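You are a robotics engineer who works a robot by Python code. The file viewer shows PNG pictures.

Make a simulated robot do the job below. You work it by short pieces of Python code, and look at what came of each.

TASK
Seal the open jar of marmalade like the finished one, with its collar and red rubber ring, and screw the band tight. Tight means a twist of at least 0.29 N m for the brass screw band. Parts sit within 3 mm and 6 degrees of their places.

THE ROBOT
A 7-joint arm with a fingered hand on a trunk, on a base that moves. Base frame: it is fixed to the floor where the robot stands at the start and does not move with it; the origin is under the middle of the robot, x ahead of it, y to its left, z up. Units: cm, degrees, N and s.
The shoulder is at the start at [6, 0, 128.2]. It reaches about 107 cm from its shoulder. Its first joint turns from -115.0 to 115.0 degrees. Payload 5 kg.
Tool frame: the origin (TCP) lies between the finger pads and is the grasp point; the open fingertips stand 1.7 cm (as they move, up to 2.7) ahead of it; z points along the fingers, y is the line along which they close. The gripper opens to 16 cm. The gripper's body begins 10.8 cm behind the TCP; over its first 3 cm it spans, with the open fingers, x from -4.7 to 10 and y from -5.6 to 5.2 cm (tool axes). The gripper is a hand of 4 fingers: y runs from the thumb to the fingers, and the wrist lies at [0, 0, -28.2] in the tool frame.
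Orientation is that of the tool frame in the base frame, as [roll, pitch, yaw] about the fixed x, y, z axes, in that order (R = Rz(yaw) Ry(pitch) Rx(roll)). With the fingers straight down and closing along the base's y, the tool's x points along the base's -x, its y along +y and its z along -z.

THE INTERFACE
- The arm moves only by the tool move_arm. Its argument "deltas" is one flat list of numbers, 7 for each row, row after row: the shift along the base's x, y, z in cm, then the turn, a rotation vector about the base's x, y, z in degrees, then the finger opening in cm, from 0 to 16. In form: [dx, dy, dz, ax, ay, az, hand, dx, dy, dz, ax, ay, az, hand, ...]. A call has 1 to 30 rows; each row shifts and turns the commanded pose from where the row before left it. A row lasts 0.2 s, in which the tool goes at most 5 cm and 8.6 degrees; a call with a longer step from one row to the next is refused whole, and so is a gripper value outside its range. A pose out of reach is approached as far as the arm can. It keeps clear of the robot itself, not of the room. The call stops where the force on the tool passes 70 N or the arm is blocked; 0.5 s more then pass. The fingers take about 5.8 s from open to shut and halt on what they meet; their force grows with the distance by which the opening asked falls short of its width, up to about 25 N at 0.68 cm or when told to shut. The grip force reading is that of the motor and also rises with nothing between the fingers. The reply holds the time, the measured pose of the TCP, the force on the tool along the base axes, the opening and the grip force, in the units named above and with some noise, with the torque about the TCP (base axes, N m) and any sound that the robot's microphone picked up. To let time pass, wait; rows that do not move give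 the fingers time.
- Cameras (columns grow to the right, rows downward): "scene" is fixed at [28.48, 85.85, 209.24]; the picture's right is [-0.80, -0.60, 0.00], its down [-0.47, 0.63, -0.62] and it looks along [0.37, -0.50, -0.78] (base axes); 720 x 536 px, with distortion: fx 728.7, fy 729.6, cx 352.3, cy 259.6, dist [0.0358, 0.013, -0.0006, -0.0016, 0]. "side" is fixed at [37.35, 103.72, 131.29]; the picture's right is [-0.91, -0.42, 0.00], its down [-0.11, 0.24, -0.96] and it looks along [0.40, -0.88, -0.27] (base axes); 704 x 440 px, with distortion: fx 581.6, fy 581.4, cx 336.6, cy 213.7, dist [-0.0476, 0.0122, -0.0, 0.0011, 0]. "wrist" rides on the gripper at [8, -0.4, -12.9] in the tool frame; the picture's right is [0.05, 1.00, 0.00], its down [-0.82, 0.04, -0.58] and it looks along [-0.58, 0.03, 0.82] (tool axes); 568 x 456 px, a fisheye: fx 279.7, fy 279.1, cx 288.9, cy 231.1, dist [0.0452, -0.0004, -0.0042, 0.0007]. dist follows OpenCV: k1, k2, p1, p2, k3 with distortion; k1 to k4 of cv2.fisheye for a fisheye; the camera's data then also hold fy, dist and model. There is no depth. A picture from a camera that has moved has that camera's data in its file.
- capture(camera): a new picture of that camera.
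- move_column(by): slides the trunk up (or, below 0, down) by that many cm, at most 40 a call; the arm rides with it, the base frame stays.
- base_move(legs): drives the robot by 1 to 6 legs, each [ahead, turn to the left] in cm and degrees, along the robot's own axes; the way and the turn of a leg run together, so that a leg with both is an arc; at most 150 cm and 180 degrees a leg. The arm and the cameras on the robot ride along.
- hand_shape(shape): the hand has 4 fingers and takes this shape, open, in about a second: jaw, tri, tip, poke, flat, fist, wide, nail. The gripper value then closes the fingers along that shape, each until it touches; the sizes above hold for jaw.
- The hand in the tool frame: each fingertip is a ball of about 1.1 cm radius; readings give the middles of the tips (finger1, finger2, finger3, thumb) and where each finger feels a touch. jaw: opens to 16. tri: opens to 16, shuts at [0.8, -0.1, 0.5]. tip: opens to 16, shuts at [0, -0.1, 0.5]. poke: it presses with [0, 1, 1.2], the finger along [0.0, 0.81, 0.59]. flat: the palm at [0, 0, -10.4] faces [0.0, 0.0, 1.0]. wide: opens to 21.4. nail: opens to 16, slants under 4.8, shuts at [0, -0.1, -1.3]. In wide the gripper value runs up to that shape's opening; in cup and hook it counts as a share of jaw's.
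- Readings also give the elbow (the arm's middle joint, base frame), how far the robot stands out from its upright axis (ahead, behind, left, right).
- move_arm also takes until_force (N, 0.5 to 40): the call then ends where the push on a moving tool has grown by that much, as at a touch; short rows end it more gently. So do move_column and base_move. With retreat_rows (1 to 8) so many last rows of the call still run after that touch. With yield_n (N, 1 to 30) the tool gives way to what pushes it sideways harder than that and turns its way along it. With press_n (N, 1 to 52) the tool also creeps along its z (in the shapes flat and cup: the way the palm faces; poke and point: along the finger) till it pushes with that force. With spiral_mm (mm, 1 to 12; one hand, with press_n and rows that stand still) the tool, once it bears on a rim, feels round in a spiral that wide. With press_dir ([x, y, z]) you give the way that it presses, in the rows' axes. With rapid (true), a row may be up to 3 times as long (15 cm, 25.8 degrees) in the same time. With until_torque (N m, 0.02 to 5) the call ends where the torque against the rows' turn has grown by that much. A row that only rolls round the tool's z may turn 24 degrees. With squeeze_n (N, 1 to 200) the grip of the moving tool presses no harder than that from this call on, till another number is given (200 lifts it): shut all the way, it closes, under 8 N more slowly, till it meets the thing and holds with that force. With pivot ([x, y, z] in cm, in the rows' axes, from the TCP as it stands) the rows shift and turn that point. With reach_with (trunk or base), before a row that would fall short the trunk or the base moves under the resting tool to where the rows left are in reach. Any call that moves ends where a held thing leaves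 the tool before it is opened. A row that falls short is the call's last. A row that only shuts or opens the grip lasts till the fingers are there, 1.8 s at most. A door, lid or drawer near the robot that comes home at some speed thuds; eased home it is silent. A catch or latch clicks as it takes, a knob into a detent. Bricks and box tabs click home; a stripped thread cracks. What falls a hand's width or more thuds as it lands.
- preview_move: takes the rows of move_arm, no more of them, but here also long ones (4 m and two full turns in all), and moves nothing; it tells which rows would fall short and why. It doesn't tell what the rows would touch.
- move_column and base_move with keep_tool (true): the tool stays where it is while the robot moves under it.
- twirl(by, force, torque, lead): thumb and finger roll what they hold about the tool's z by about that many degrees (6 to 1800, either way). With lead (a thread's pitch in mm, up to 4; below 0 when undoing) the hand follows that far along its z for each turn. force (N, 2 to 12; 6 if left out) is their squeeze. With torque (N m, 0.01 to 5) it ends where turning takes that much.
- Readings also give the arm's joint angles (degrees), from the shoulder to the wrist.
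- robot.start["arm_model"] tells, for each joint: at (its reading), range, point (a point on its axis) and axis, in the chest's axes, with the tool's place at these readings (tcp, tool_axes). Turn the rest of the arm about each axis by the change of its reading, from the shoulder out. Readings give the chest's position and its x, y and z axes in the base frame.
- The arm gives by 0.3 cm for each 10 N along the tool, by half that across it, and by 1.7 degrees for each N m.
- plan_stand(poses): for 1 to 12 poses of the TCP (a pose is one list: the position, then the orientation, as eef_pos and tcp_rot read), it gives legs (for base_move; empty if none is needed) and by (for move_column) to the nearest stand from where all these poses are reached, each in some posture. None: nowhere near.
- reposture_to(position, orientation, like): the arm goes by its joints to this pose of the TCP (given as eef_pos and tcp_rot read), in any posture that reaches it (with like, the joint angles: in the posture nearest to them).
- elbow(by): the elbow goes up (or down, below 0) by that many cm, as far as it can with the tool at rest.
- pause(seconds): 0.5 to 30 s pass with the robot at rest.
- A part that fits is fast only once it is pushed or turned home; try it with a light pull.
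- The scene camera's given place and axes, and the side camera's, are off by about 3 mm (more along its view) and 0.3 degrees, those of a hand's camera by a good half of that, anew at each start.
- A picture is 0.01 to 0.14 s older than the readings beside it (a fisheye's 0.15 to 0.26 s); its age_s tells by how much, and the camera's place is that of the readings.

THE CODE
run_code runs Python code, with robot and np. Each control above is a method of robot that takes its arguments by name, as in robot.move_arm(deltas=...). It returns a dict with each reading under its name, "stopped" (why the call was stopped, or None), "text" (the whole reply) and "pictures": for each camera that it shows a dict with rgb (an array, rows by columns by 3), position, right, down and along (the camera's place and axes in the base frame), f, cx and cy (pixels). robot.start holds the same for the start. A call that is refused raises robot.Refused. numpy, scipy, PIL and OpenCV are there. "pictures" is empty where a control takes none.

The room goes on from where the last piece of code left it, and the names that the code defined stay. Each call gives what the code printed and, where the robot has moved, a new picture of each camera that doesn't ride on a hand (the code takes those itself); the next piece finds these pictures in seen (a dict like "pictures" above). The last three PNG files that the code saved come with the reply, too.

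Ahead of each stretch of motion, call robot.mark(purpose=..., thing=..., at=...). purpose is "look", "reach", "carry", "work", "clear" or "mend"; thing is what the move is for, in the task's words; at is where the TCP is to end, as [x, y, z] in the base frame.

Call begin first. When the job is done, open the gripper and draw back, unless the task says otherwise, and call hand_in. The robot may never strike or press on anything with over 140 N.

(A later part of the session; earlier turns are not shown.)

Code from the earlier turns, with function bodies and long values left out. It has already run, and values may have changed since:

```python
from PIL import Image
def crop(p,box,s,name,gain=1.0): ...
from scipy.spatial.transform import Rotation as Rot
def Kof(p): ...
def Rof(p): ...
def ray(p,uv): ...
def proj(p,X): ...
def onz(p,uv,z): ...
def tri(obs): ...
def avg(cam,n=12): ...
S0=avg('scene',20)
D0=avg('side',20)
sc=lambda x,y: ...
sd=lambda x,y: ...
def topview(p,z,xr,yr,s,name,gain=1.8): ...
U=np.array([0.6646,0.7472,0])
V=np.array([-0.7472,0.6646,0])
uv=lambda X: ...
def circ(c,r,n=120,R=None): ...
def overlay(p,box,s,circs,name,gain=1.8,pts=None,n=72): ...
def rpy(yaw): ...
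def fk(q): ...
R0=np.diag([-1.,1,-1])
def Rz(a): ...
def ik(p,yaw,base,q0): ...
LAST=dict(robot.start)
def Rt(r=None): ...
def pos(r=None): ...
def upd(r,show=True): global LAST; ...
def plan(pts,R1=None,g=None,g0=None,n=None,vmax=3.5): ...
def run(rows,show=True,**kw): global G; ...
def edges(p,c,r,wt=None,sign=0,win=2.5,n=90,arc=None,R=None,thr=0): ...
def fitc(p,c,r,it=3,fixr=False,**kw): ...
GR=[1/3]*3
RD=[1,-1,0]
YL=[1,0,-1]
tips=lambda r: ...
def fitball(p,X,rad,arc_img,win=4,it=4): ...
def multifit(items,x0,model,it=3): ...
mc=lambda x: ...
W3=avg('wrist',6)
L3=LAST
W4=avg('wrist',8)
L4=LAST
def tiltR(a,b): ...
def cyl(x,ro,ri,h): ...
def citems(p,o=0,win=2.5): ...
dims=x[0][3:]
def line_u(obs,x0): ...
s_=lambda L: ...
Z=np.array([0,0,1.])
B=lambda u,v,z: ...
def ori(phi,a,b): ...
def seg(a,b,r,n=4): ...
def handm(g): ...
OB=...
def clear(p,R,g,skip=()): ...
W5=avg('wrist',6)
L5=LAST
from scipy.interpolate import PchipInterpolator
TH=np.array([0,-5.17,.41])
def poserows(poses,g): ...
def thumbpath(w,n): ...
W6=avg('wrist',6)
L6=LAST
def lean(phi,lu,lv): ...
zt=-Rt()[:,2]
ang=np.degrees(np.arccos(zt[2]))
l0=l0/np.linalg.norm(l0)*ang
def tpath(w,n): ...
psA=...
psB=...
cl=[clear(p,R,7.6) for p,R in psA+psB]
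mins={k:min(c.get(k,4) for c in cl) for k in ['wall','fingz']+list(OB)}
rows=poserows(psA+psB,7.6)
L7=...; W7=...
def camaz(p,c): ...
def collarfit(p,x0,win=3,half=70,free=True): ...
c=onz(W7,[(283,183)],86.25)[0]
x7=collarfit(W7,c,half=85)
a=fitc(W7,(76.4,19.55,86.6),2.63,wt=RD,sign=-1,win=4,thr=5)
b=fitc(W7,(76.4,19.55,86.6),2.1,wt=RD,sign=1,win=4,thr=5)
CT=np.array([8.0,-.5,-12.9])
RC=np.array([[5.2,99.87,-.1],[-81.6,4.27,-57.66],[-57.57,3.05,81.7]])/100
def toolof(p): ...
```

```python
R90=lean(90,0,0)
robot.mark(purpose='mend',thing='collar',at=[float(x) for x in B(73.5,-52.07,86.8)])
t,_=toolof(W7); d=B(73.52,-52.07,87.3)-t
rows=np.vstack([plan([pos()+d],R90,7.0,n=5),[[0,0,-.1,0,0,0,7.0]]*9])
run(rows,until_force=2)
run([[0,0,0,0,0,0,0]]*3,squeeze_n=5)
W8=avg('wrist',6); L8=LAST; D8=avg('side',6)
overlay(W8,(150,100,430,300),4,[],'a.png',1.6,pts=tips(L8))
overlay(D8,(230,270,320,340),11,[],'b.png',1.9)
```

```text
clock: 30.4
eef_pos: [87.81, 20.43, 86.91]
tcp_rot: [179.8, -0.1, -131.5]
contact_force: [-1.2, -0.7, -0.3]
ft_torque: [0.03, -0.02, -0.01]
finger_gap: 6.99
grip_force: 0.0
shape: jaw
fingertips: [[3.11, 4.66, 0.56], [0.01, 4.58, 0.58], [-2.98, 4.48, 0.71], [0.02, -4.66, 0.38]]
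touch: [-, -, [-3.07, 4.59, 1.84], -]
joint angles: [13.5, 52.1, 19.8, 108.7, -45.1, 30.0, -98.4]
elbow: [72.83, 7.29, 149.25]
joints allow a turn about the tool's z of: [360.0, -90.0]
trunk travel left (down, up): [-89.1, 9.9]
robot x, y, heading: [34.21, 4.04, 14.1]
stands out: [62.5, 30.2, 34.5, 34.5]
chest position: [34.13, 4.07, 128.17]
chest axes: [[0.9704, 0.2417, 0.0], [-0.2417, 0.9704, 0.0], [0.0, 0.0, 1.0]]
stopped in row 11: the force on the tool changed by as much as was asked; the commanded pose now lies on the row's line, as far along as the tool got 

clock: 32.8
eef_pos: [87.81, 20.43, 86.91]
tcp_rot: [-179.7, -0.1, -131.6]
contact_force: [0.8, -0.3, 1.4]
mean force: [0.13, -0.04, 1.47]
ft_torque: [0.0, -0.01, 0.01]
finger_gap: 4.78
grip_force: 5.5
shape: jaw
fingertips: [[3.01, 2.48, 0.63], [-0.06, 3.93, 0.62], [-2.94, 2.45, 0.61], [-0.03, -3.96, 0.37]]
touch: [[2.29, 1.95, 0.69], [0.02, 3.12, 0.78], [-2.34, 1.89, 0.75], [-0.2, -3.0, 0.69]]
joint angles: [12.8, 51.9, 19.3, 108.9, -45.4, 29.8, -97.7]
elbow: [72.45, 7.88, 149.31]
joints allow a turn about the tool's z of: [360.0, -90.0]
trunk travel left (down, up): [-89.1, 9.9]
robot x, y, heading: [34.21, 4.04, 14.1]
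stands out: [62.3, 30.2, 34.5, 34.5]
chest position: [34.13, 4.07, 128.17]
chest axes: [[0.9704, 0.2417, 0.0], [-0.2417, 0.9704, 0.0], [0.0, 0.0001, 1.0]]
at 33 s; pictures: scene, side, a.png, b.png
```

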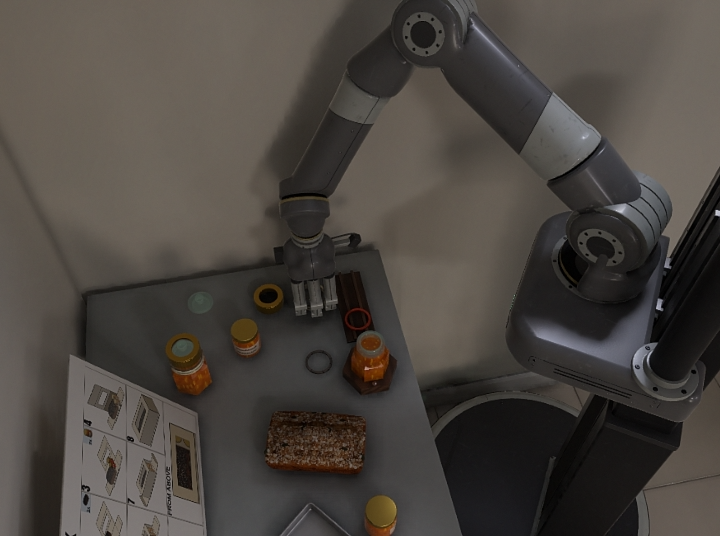

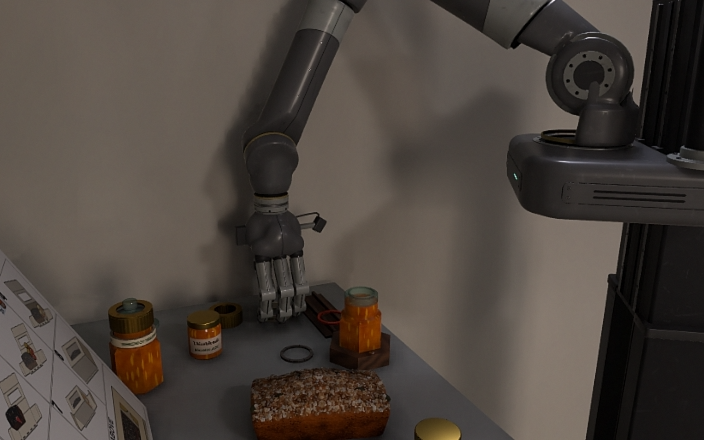

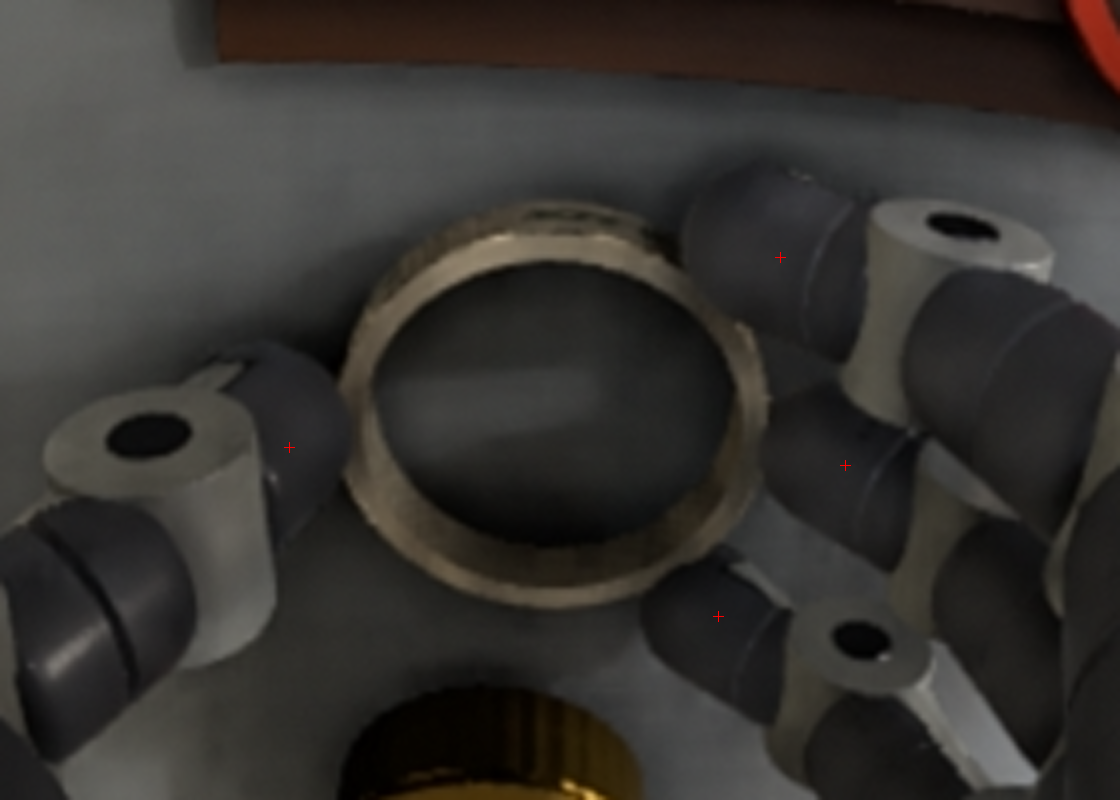

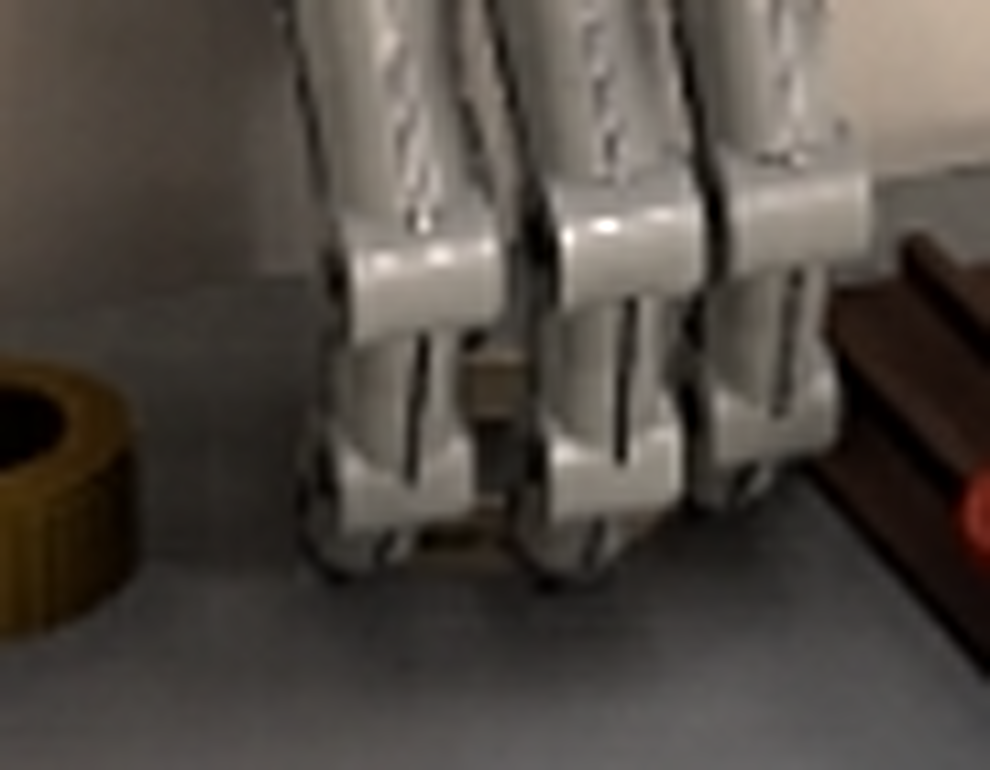

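```python
robot.mark(purpose='carry',thing='collar',at=[68.0,27.3,94.0])
run([[0,0,.25,0,0,0,0]]*2+[[0,0,0,0,0,0,0]]*3)
W9=avg('wrist',6); L9=LAST; D9=avg('side',6)
a=overlay(W8,(200,120,380,280),4,[],None,1.8); b=overlay(W9,(200,120,380,280),4,[],None,1.8)
Image.fromarray(np.hstack([a,b])).save('a.png')
overlay(D9,(230,270,320,340),11,[],'b.png',1.9)
```

```text
clock: 33.9
eef_pos: [87.91, 20.45, 87.39]
tcp_rot: [-179.7, -0.1, -131.6]
contact_force: [-0.4, 0.0, 0.1]
mean force: [-0.12, -0.14, 0.36]
ft_torque: [0.04, 0.02, 0.01]
finger_gap: 4.78
grip_force: 5.1
shape: jaw
fingertips: [[3.01, 2.48, 0.63], [-0.06, 3.93, 0.62], [-2.94, 2.45, 0.61], [-0.03, -3.96, 0.37]]
touch: [[2.34, 1.94, 0.77], [0.07, 3.02, 0.66], [-2.27, 1.94, 0.61], [-0.07, -2.98, 0.68]]
joint angles: [13.1, 51.3, 19.6, 109.1, -45.3, 30.2, -98.0]
elbow: [72.42, 7.15, 149.23]
joints allow a turn about the tool's z of: [360.0, -90.0]
trunk travel left (down, up): [-89.1, 9.9]
robot x, y, heading: [34.21, 4.04, 14.1]
stands out: [62.3, 30.2, 34.5, 34.5]
chest position: [34.13, 4.07, 128.17]
chest axes: [[0.9704, 0.2417, -0.0001], [-0.2417, 0.9704, 0.0], [0.0001, 0.0001, 1.0]]
at 34 s; pictures: scene, side, a.png, b.png
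```

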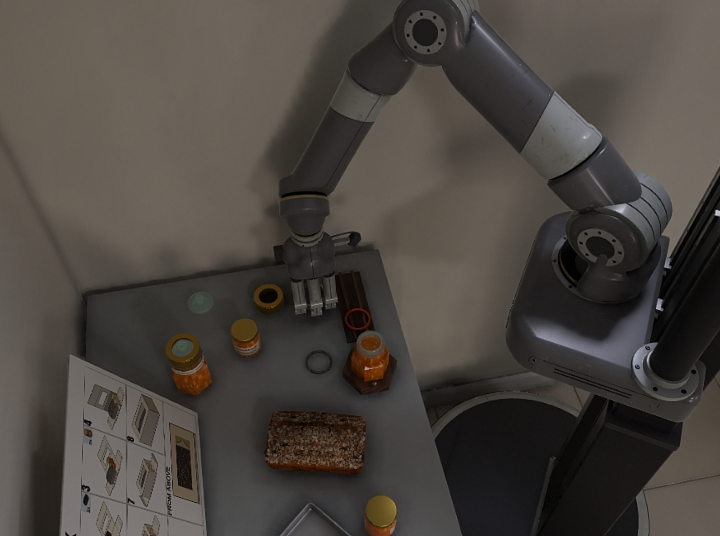

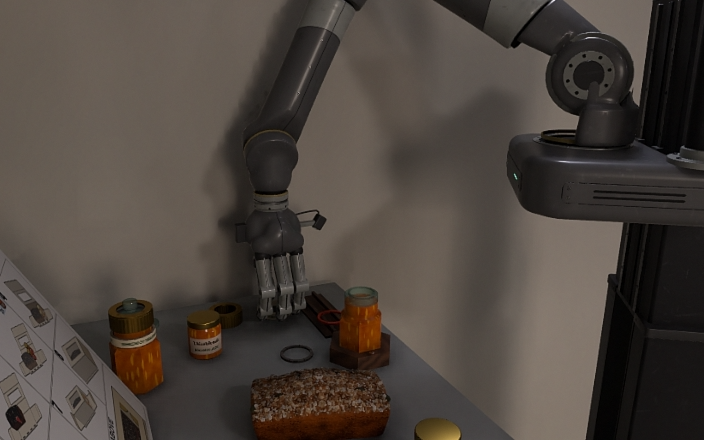

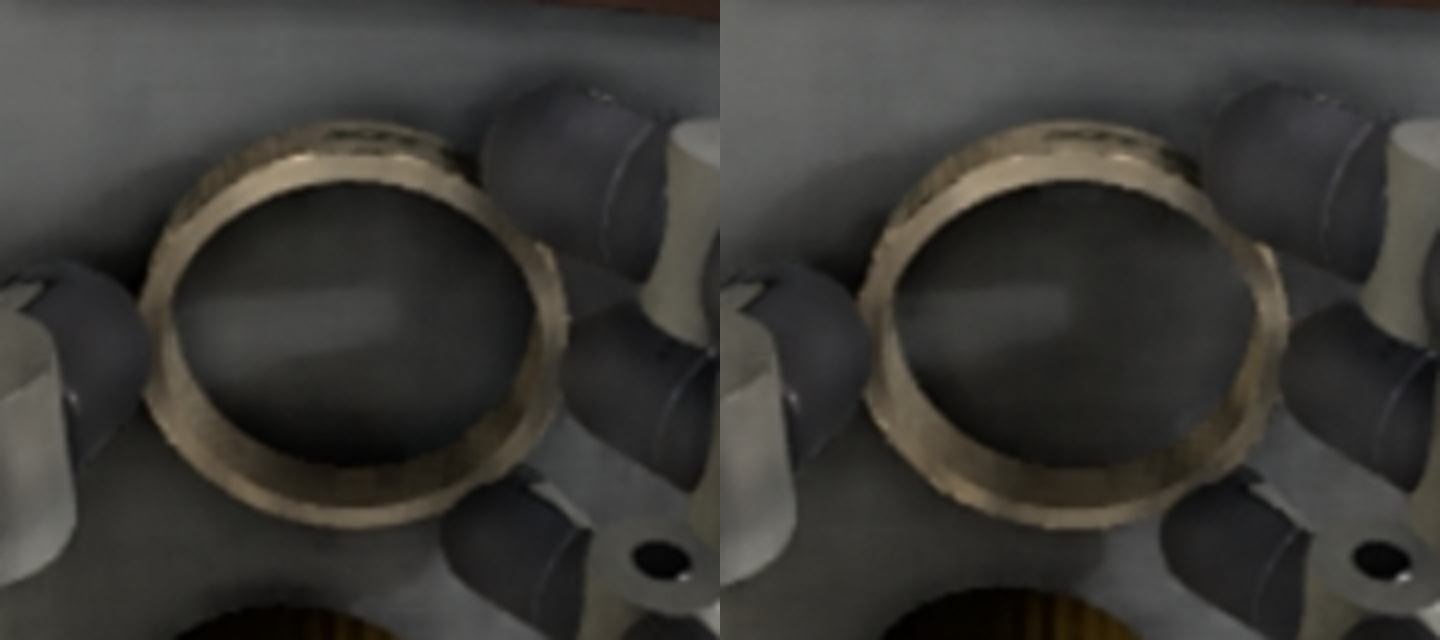

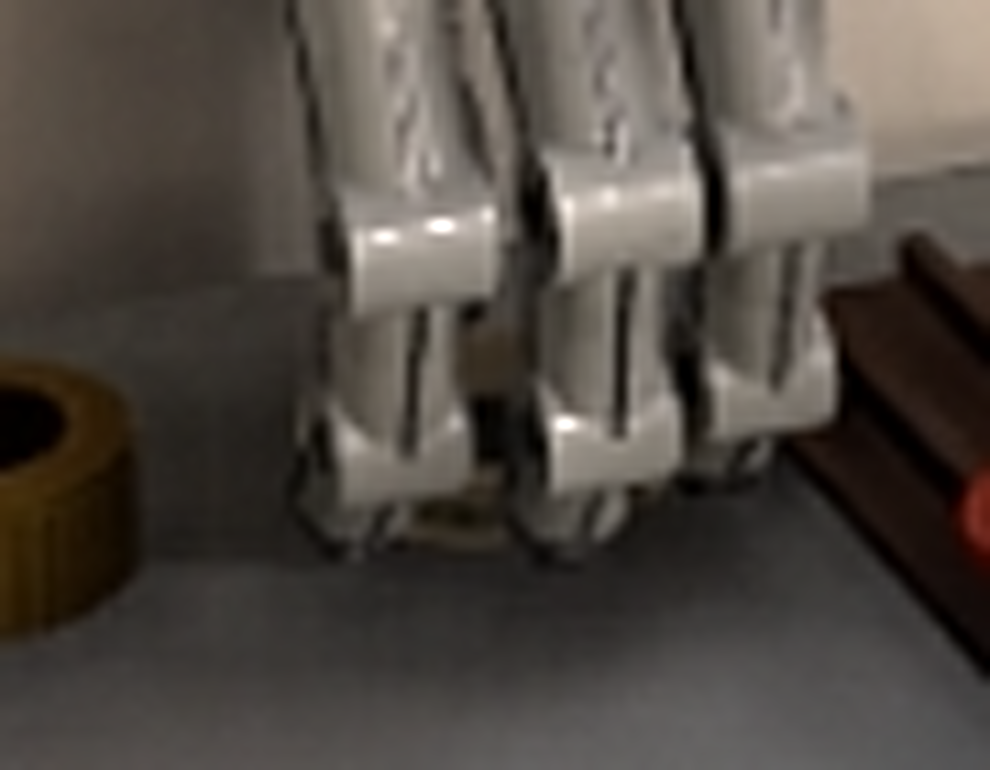

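```python
RG=lean(0,0,0); p=pos()
rows=plan([[p[0],p[1],101],[68.0,27.28,101.3],[68.0,27.28,99.2]],RG,vmax=2.8)
print(len(rows))
run(np.vstack([rows,[0,0,0,0,0,0,0]]))
W10=avg('wrist',8); L10=LAST; D10=avg('side',12); S10=avg('scene',12)
overlay(W10,(200,90,380,280),6,[((67.93,27.2,95.85),2.5),((67.93,27.2,95.85),1.9)],'a.png',1.6)
overlay(D10,(320,240,400,340),10,[],'b.png',1.8)
overlay(S10,(335,300,415,390),10,[],'c.png',1.8)
```

```text
19
clock: 38.0
eef_pos: [67.93, 27.28, 99.19]
tcp_rot: [-179.8, 0.1, 138.4]
contact_force: [0.2, -0.1, -1.2]
ft_torque: [0.03, 0.01, -0.01]
finger_gap: 4.76
grip_force: 4.9
shape: jaw
fingertips: [[3.01, 2.48, 0.63], [-0.06, 3.93, 0.62], [-2.94, 2.54, 0.57], [-0.03, -3.96, 0.37]]
touch: [[2.42, 1.89, 0.75], [0.07, 2.93, 0.67], [-2.31, 2.04, 0.76], [-0.12, -3.01, 0.69]]
joint angles: [-14.6, 21.9, 10.0, 137.7, -17.0, 24.6, -6.7]
elbow: [55.7, 14.75, 163.02]
joints allow a turn about the tool's z of: [290.0, -200.0]
trunk travel left (down, up): [-89.1, 9.9]
robot x, y, heading: [34.21, 4.04, 14.1]
stands out: [47.0, 30.2, 34.5, 34.5]
chest position: [34.12, 4.08, 128.17]
chest axes: [[0.9704, 0.2417, 0.0], [-0.2417, 0.9704, -0.0001], [0.0, 0.0001, 1.0]]
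at 38 s; pictures: scene, side, a.png, b.png, c.png
```

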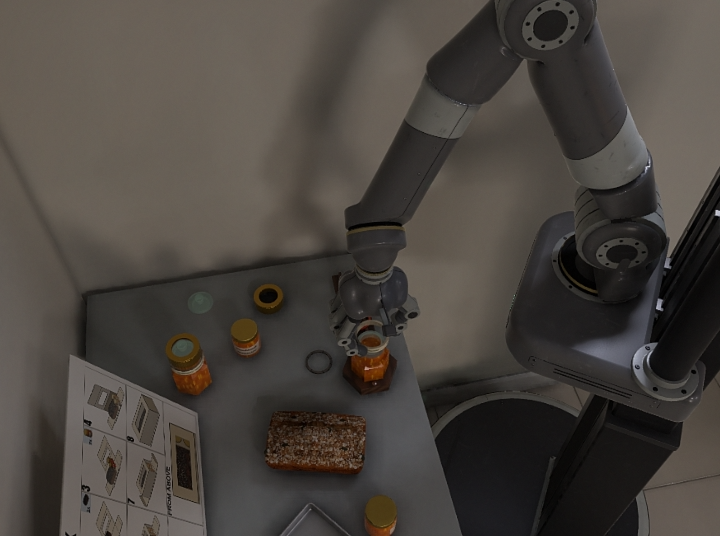

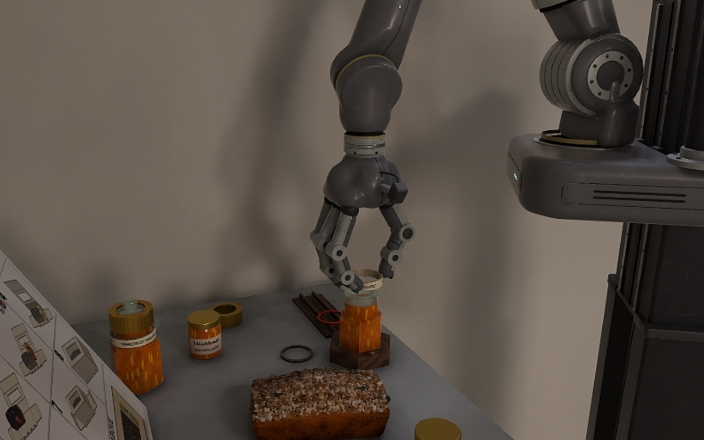

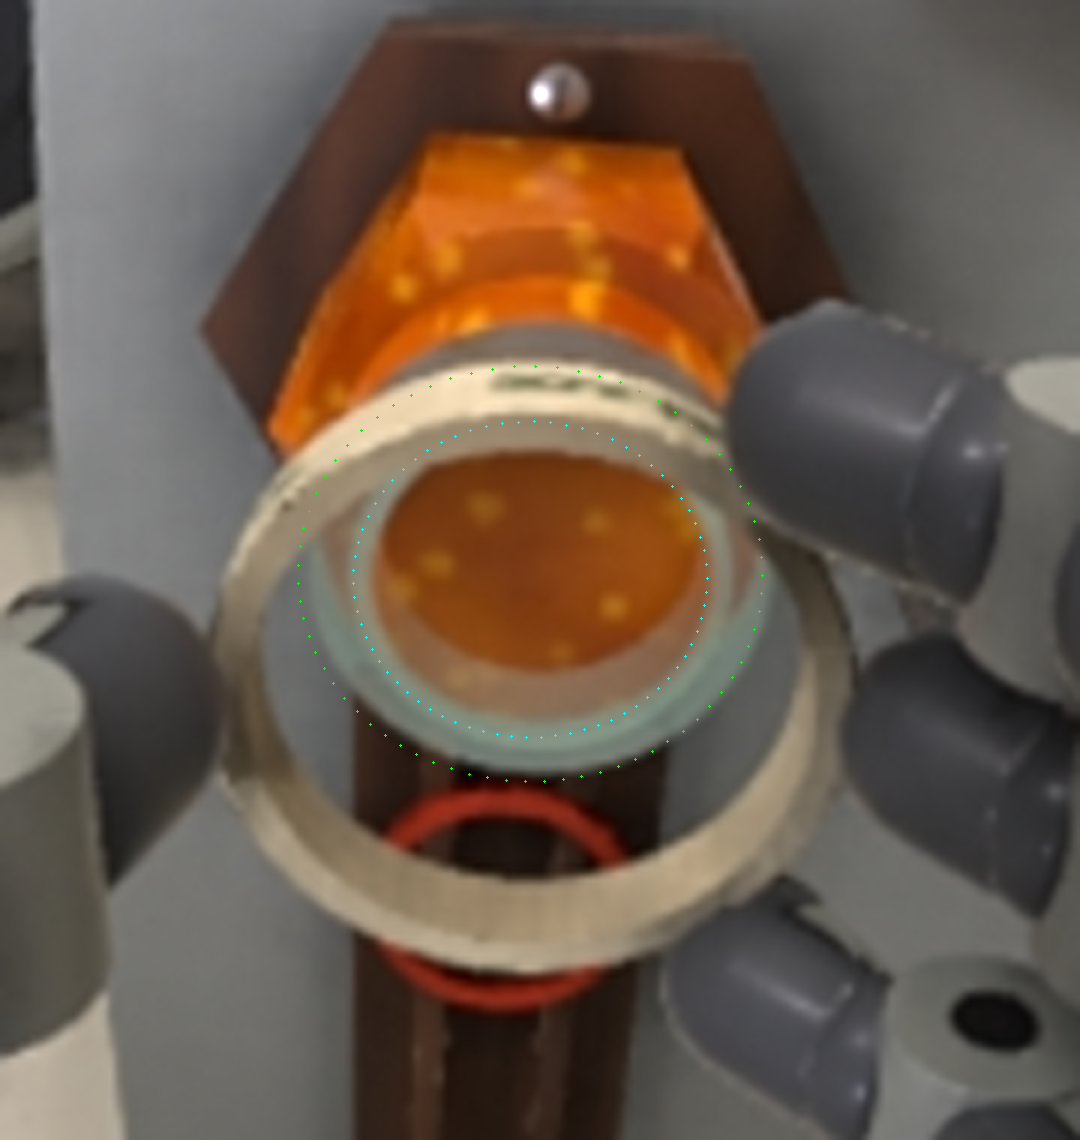

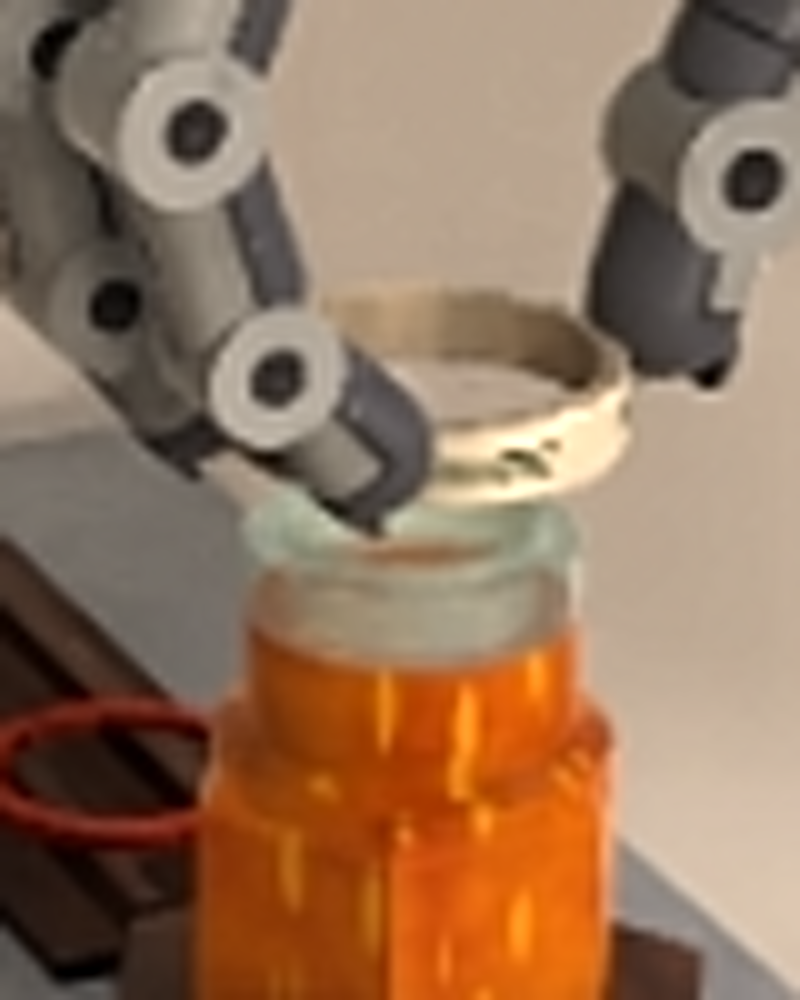

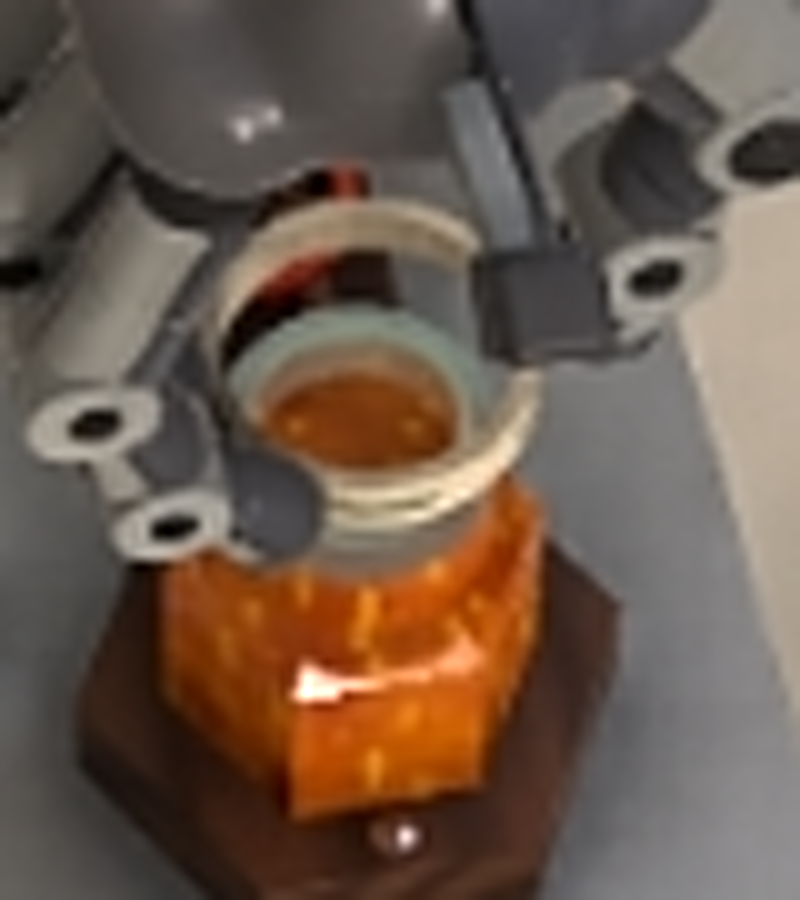

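```python
a=camaz(W10,(68,27.3,96)); GN=[-1,1,0]
def shifted(p,d): q=dict(p); q['position']=p['position']+np.array(d); return q
aD=camaz(D0,(68.4,27.1,96)); aS=camaz(S0,(68.4,27.1,96))
mj=lambda x:[((x[0],x[1],x[2]),x[5],None),((x[0],x[1],x[3]),x[6],None),((x[0],x[1],x[4]),x[6],None)]
it=[(D0,0,dict(wt=GN,sign=-1,arc=[(aD+95,aD+265)],win=1.8)),(S0,0,dict(wt=GN,sign=-1,arc=[(aS+110,aS+250)],win=1.5)),(D0,1,dict(wt=[0,0,1],sign=-1,arc=[(aD-65,aD+65)],win=1.8)),(S0,1,dict(wt=[0,0,1],sign=-1,arc=[(aS-75,aS+75)],win=1.8))]
xf=multifit(it,[68.45,27.14,95.7,94.45,92.5,2.53,2.53],mj);print('fixed',xf)
it=[(W10,0,dict(wt=GN,sign=-1,arc=[(a+100,a+260)],win=2.5)),(W10,1,dict(wt=[0,0,1],sign=-1,arc=[(a-42,a+48)],win=3)),(W10,2,dict(wt=[1,0,0],sign=-1,arc=[(a-45,a-18),(a-4,a+45)],win=3))]
xj=multifit(it,[67.93,27.38,94.45,92.5,2.5],lambda x:mj([x[0],x[1],95.8,x[2],x[3],x[4],x[4]]));print('wrist z95.8',xj,uv(np.r_[xj[0][:2],0]))
for z in (95.6,96.0):
    x=multifit(it,[67.93,27.38,94.45,92.5,2.5],lambda x:mj([x[0],x[1],z,x[2],x[3],x[4],x[4]]));print('wrist',z,x,uv(np.r_[x[0][:2],0]))
ci=[(W10,0,dict(wt=YL,sign=-1,arc=[(a+105,a+150),(a+165,a+195),(a+250,a+275)])),(W10,2,dict(wt=GR,sign=-1,arc=[(a-25,a+55)])),(W10,3,dict(wt=[0,1,0],sign=1,arc=[(a+130,a+240)])),(W10,1,dict(wt=YL,sign=1,arc=[(a+62,a+85),(a-85,a-70)]))]
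xc=multifit(ci,[67.9,27.25,98.5],lambda x:cyl([*x,0,0],*dims));print('collar',xc,uv(xc[0]),'tool',toolof(W10)[0],uv(toolof(W10)[0]))
xc2=multifit(ci,[67.9,27.25,3.09,2.63,1.05],lambda x:cyl([x[0],x[1],98.48,0,0],*x[2:]));print('collar',xc2,uv(np.r_[xc2[0][:2],0]))
print('red',fitc(W10,(76.45,19.6,86.6),2.63,wt=RD,sign=-1,win=3,thr=10,arc=[(a-55,a+55),(a+130,a+230)]))
x=xj[0]
overlay(W10,(200,90,380,280),6,mj([x[0],x[1],95.8,x[2],x[3],x[4],x[4]])+cyl([*xc[0],0,0],*dims),'a.png',1.6)
off=np.r_[xf[0][:2]-x[:2],xf[0][3]-x[2]]; print(off)
overlay(D10,(320,240,400,340),10,cyl([*(xc[0]+off),0,0],*dims)+mj(xf[0]),'b.png',1.8)
overlay(S10,(335,300,415,390),10,cyl([*(xc[0]+off),0,0],*dims)+mj(xf[0]),'c.png',1.8)
```

```text
fixed (array([ 68.486,  27.027,  95.594,  94.46 , 966.445,   2.513,   2.706]), 0.318, [43, 27, 32, 37])
wrist z95.8 (array([67.98 , 27.318, 94.196, 92.572,  2.474]), 0.697, [36, 22, 17]) [[ 65.592 -32.639]]
wrist 95.6 (array([68.058, 27.255, 93.962, 92.323,  2.504]), 0.689, [36, 22, 17]) [[ 65.596 -32.739]]
wrist 96.0 (array([67.905, 27.379, 94.397, 92.793,  2.442]), 0.691, [36, 22, 17]) [[ 65.587 -32.543]]
collar (array([67.895, 27.253, 98.63 ]), 0.778, [22, 20, 28, 8]) [[ 65.487 -32.618]] tool [68.022 27.322 99.19 ] [[ 65.622 -32.668]]
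collar (array([67.897, 27.236,  3.125,  2.589,  0.77 ]), 0.661, [22, 19, 27, 9]) [[ 65.475 -32.631]]
red (array([76.368, 19.64 , 86.6  ]), 2.676, 0.027, 52)
[ 0.506 -0.291  0.264]
at 38 s; pictures: a.png, b.png, c.png
```

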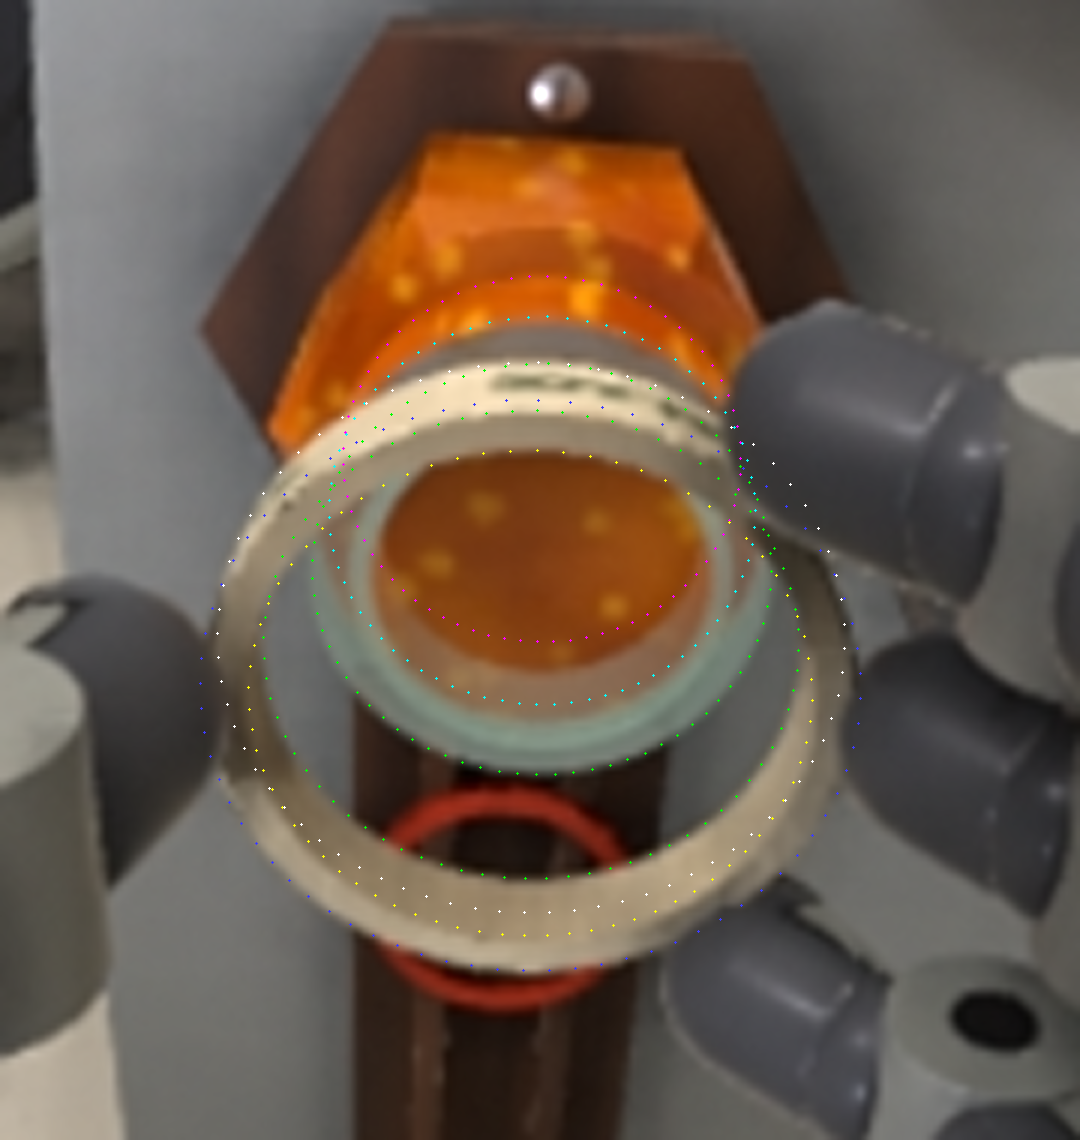

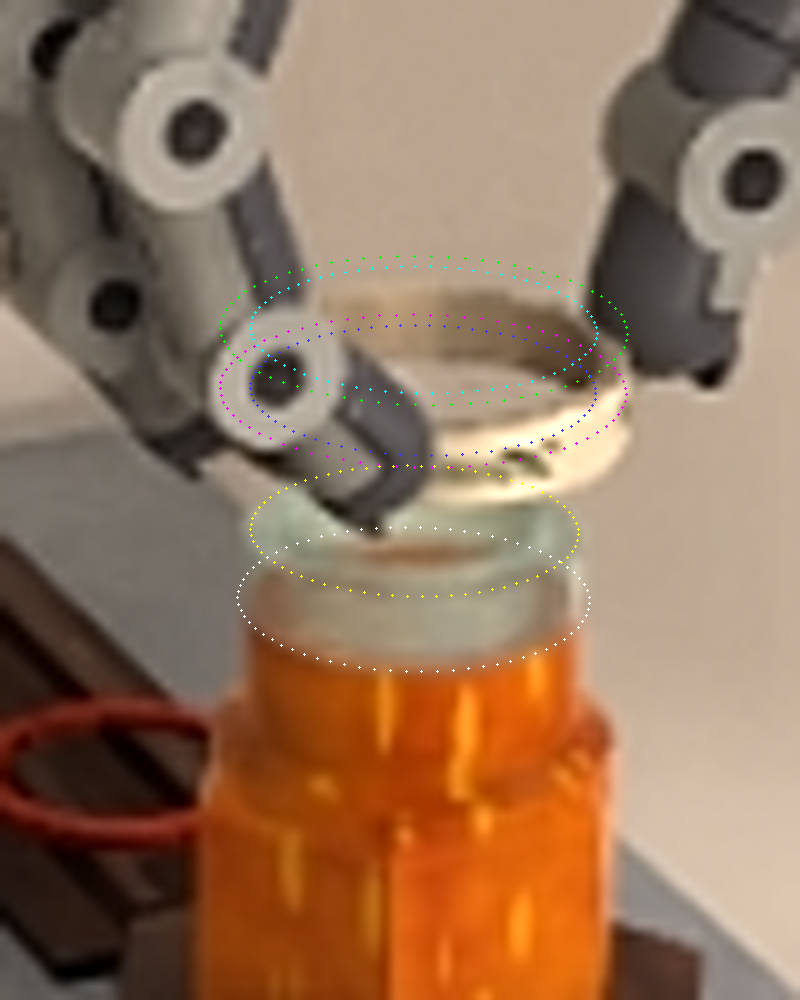

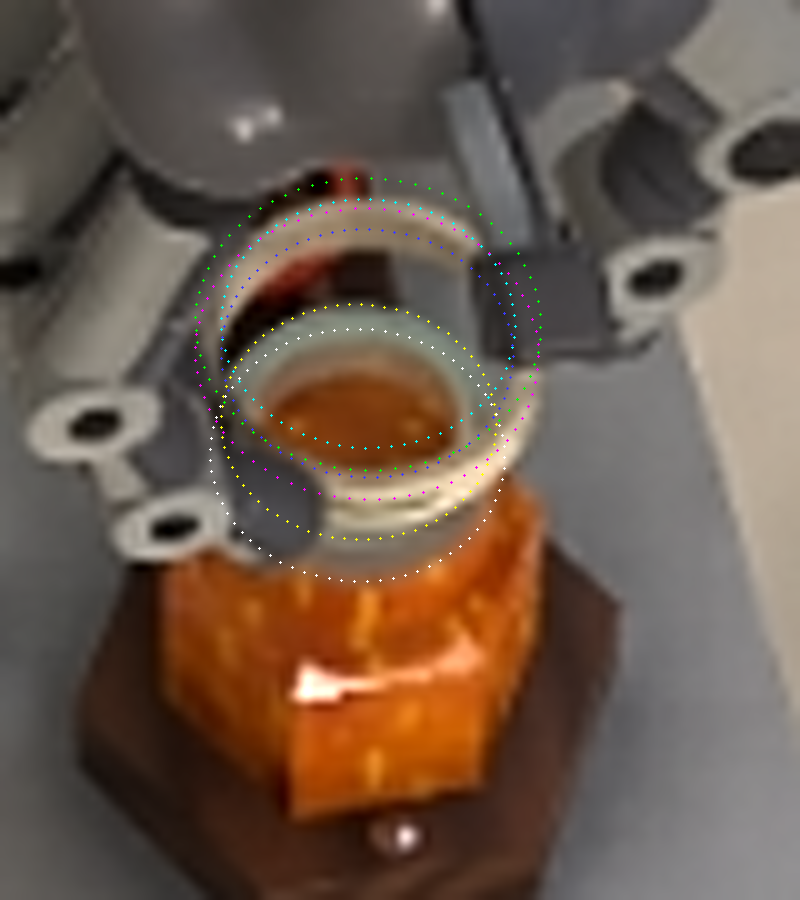

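```python
d=B(.1,-.08,0); rv=np.degrees(Rot.from_matrix(RG@Rt().T).as_rotvec())*0
rows=[[d[0]/2,d[1]/2,-.5,0,0,0,0]]*2+[[0,0,-.2,0,0,0,0]]*6+[[0,0,-.4,0,0,0,0]]*5+[[0,0,-.15,0,0,0,0]]*8
run(rows,until_force=2.5)
W11=avg('wrist',8); L11=LAST; D11=avg('side',8); S11=avg('scene',8)
overlay(W11,(200,90,380,280),6,[],'a.png',1.6)
overlay(D11,(320,260,400,360),10,[],'b.png',1.8)
```

```text
clock: 42.5
eef_pos: [68.1, 27.2, 94.29]
tcp_rot: [-179.8, 0.1, 138.5]
contact_force: [1.0, -0.2, 1.1]
ft_torque: [-0.02, 0.0, -0.01]
finger_gap: 4.78
grip_force: 5.0
shape: jaw
fingertips: [[3.01, 2.48, 0.63], [-0.06, 3.93, 0.62], [-2.94, 2.54, 0.57], [-0.03, -3.96, 0.37]]
touch: [[2.41, 1.91, 0.55], [0.13, 2.99, 0.64], [-2.33, 2.03, 0.64], [-0.15, -2.97, 0.79]]
joint angles: [-17.9, 30.1, 6.1, 136.8, -17.7, 16.0, -2.0]
elbow: [59.15, 17.86, 159.63]
joints allow a turn about the tool's z of: [270.0, -210.0]
trunk travel left (down, up): [-89.1, 9.9]
robot x, y, heading: [34.21, 4.04, 14.1]
stands out: [47.2, 30.2, 34.5, 34.5]
chest position: [34.12, 4.08, 128.17]
chest axes: [[0.9704, 0.2417, 0.0], [-0.2417, 0.9704, -0.0001], [0.0, 0.0001, 1.0]]
stopped in row 20: the force on the tool changed by as much as was asked; the commanded pose now lies on the row's line, as far along as the tool got
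at 43 s; pictures: scene, side, a.png, b.png
```

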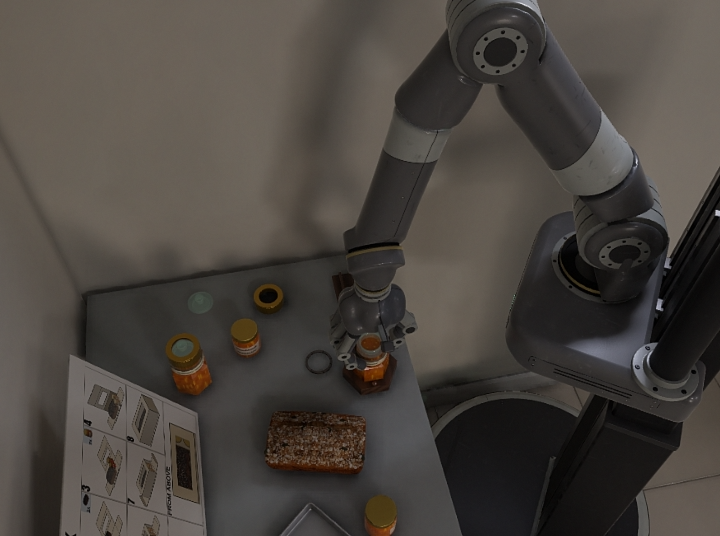

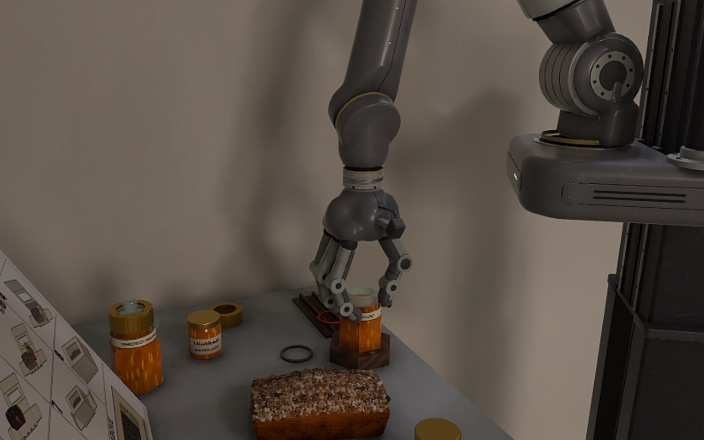

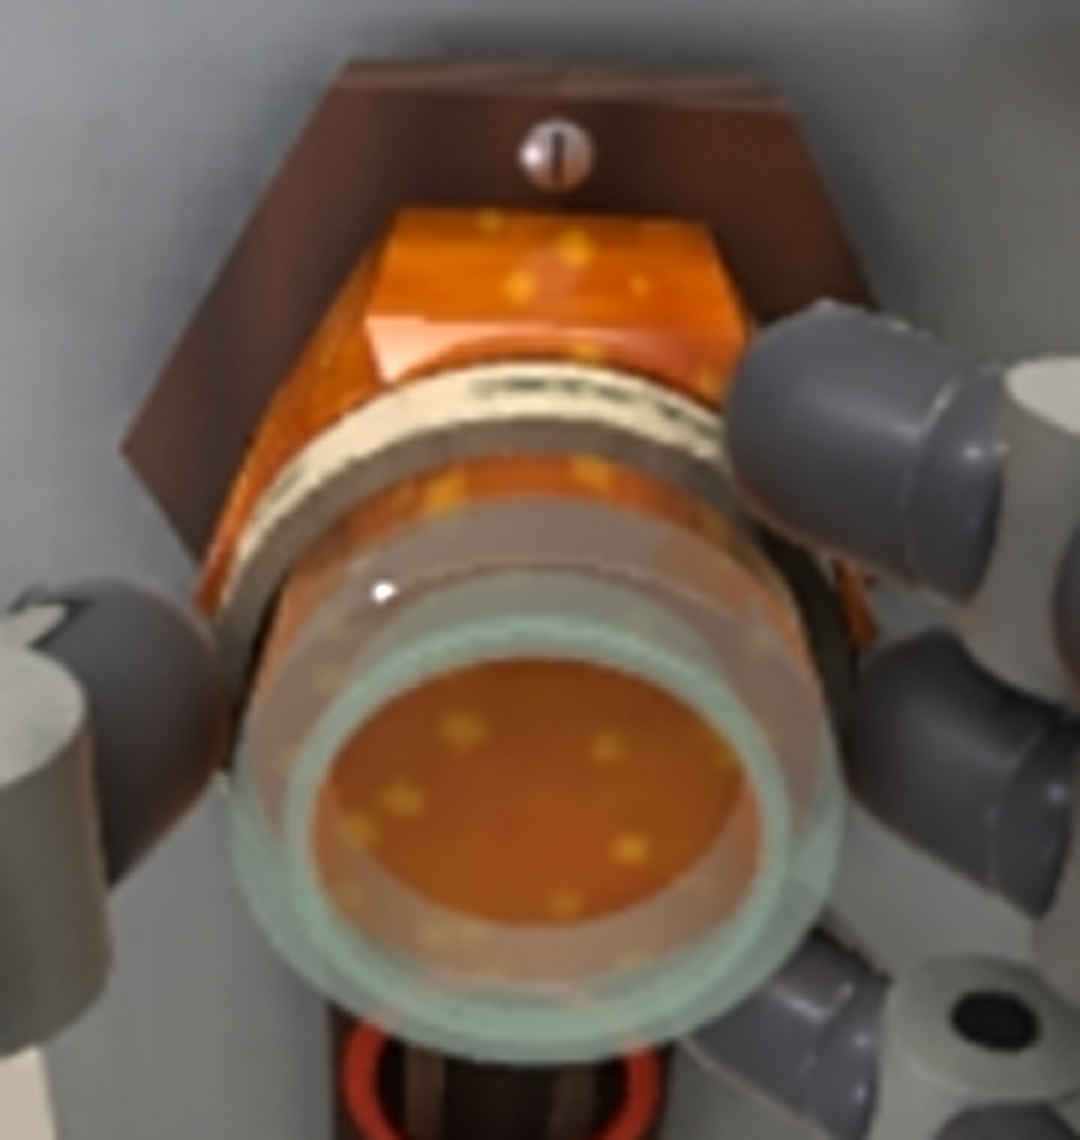

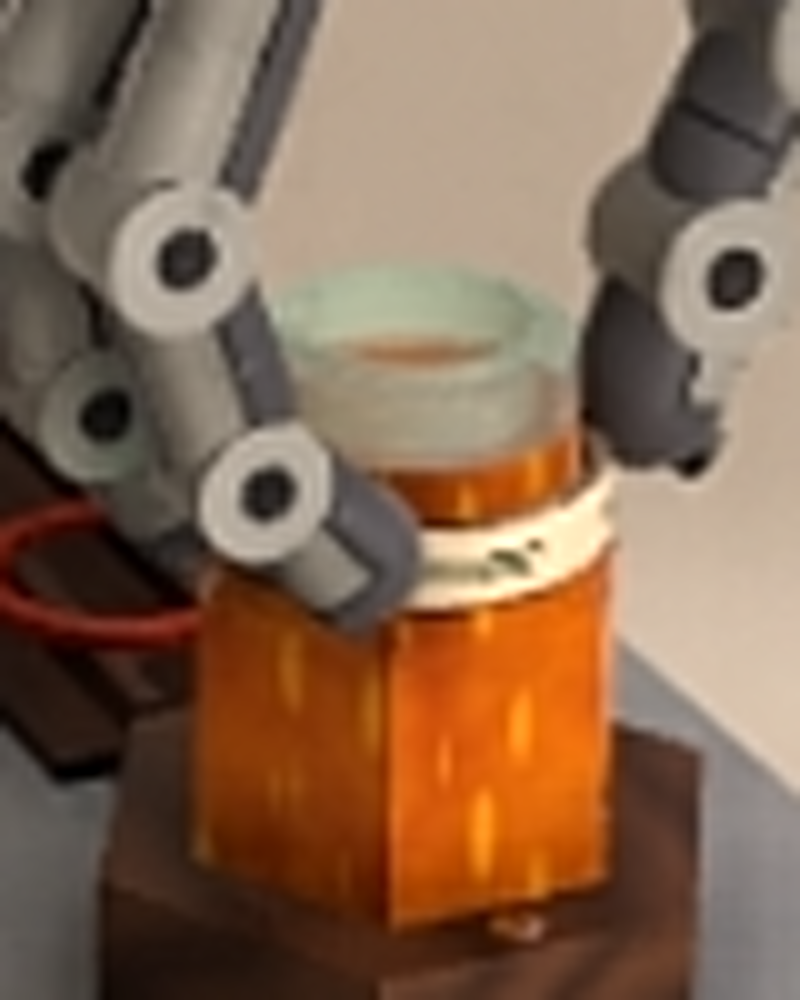

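```python
robot.mark(purpose='clear',thing='collar',at=[68.1,27.2,99.0])
run([[0,0,0,0,0,0,7.8]])
p=pos(); tgt=B(65.57+.85,-44.1,90)
robot.mark(purpose='reach',thing='red rubber ring',at=[float(x) for x in B(66.4,-44.1,87.25)])
rows=plan([[p[0],p[1],100],[tgt[0],tgt[1],100],tgt],RG,7.8,vmax=2.8)
pp=pos()
for r in rows: pp=pp+r[:3]; print(np.round(np.r_[uv(pp)[0],pp[2]],1),end=' ')
run(np.vstack([rows,[0,0,0,0,0,0,7.8]]))
W12=avg('wrist',8); L12=LAST; D12=avg('side',8); S12=avg('scene',8)
overlay(W12,(140,0,440,280),4,[],'a.png',1.6)
overlay(D12,(290,260,400,360),10,[],'b.png',1.8)
```

```text
clock: 43.7
eef_pos: [68.11, 27.21, 94.27]
tcp_rot: [-179.8, 0.2, 138.5]
contact_force: [0.2, -0.2, 1.1]
mean force: [0.12, 0.13, 0.64]
ft_torque: [0.0, -0.02, -0.01]
finger_gap: 7.77
grip_force: 0.0
shape: jaw
fingertips: [[2.99, 4.91, 0.61], [-0.01, 5.1, 0.54], [-3.04, 4.87, 0.65], [0.02, -5.19, 0.47]]
joint angles: [-17.9, 30.1, 6.1, 136.9, -17.7, 15.9, -1.9]
elbow: [59.15, 17.86, 159.63]
joints allow a turn about the tool's z of: [270.0, -210.0]
trunk travel left (down, up): [-89.1, 9.9]
robot x, y, heading: [34.21, 4.04, 14.1]
stands out: [48.1, 30.2, 34.5, 34.5]
chest position: [34.13, 4.08, 128.17]
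chest axes: [[0.9704, 0.2417, -0.0001], [-0.2417, 0.9704, -0.0001], [0.0, 0.0001, 1.0]] 

[ 65.6 -32.8  94.7] [ 65.6 -32.8  95.8] [ 65.6 -32.9  97.4] [ 65.7 -34.   99.2] [ 65.9 -36.3  99.9] [ 66. -39. 100.] [ 66.2 -41.6  99.5] [ 66.4 -43.5  97.7] [ 66.4 -44.   95.3] [ 66.4 -44.1  93.2] [ 66.4 -44.1  91.5] [ 66.4 -44.1  90.4] [ 66.4 -44.1  90. ] clock: 46.6
eef_pos: [77.1, 20.4, 89.83]
tcp_rot: [179.7, 0.2, 138.0]
contact_force: [-0.4, 1.0, -0.2]
ft_torque: [0.0, 0.02, -0.01]
finger_gap: 7.77
grip_force: 0.1
shape: jaw
fingertips: [[2.99, 4.91, 0.61], [0.01, 5.03, 0.69], [-3.04, 4.87, 0.65], [0.02, -5.19, 0.47]]
joint angles: [-3.3, 39.6, 4.9, 128.3, -17.8, 14.2, -16.7]
elbow: [66.41, 14.29, 155.64]
joints allow a turn about the tool's z of: [280.0, -190.0]
trunk travel left (down, up): [-89.1, 9.9]
robot x, y, heading: [34.21, 4.04, 14.1]
stands out: [55.2, 30.2, 34.5, 34.5]
chest position: [34.13, 4.07, 128.17]
chest axes: [[0.9704, 0.2416, 0.0], [-0.2416, 0.9704, 0.0], [0.0, 0.0, 1.0]]
at 47 s; pictures: scene, side, a.png, b.png
```

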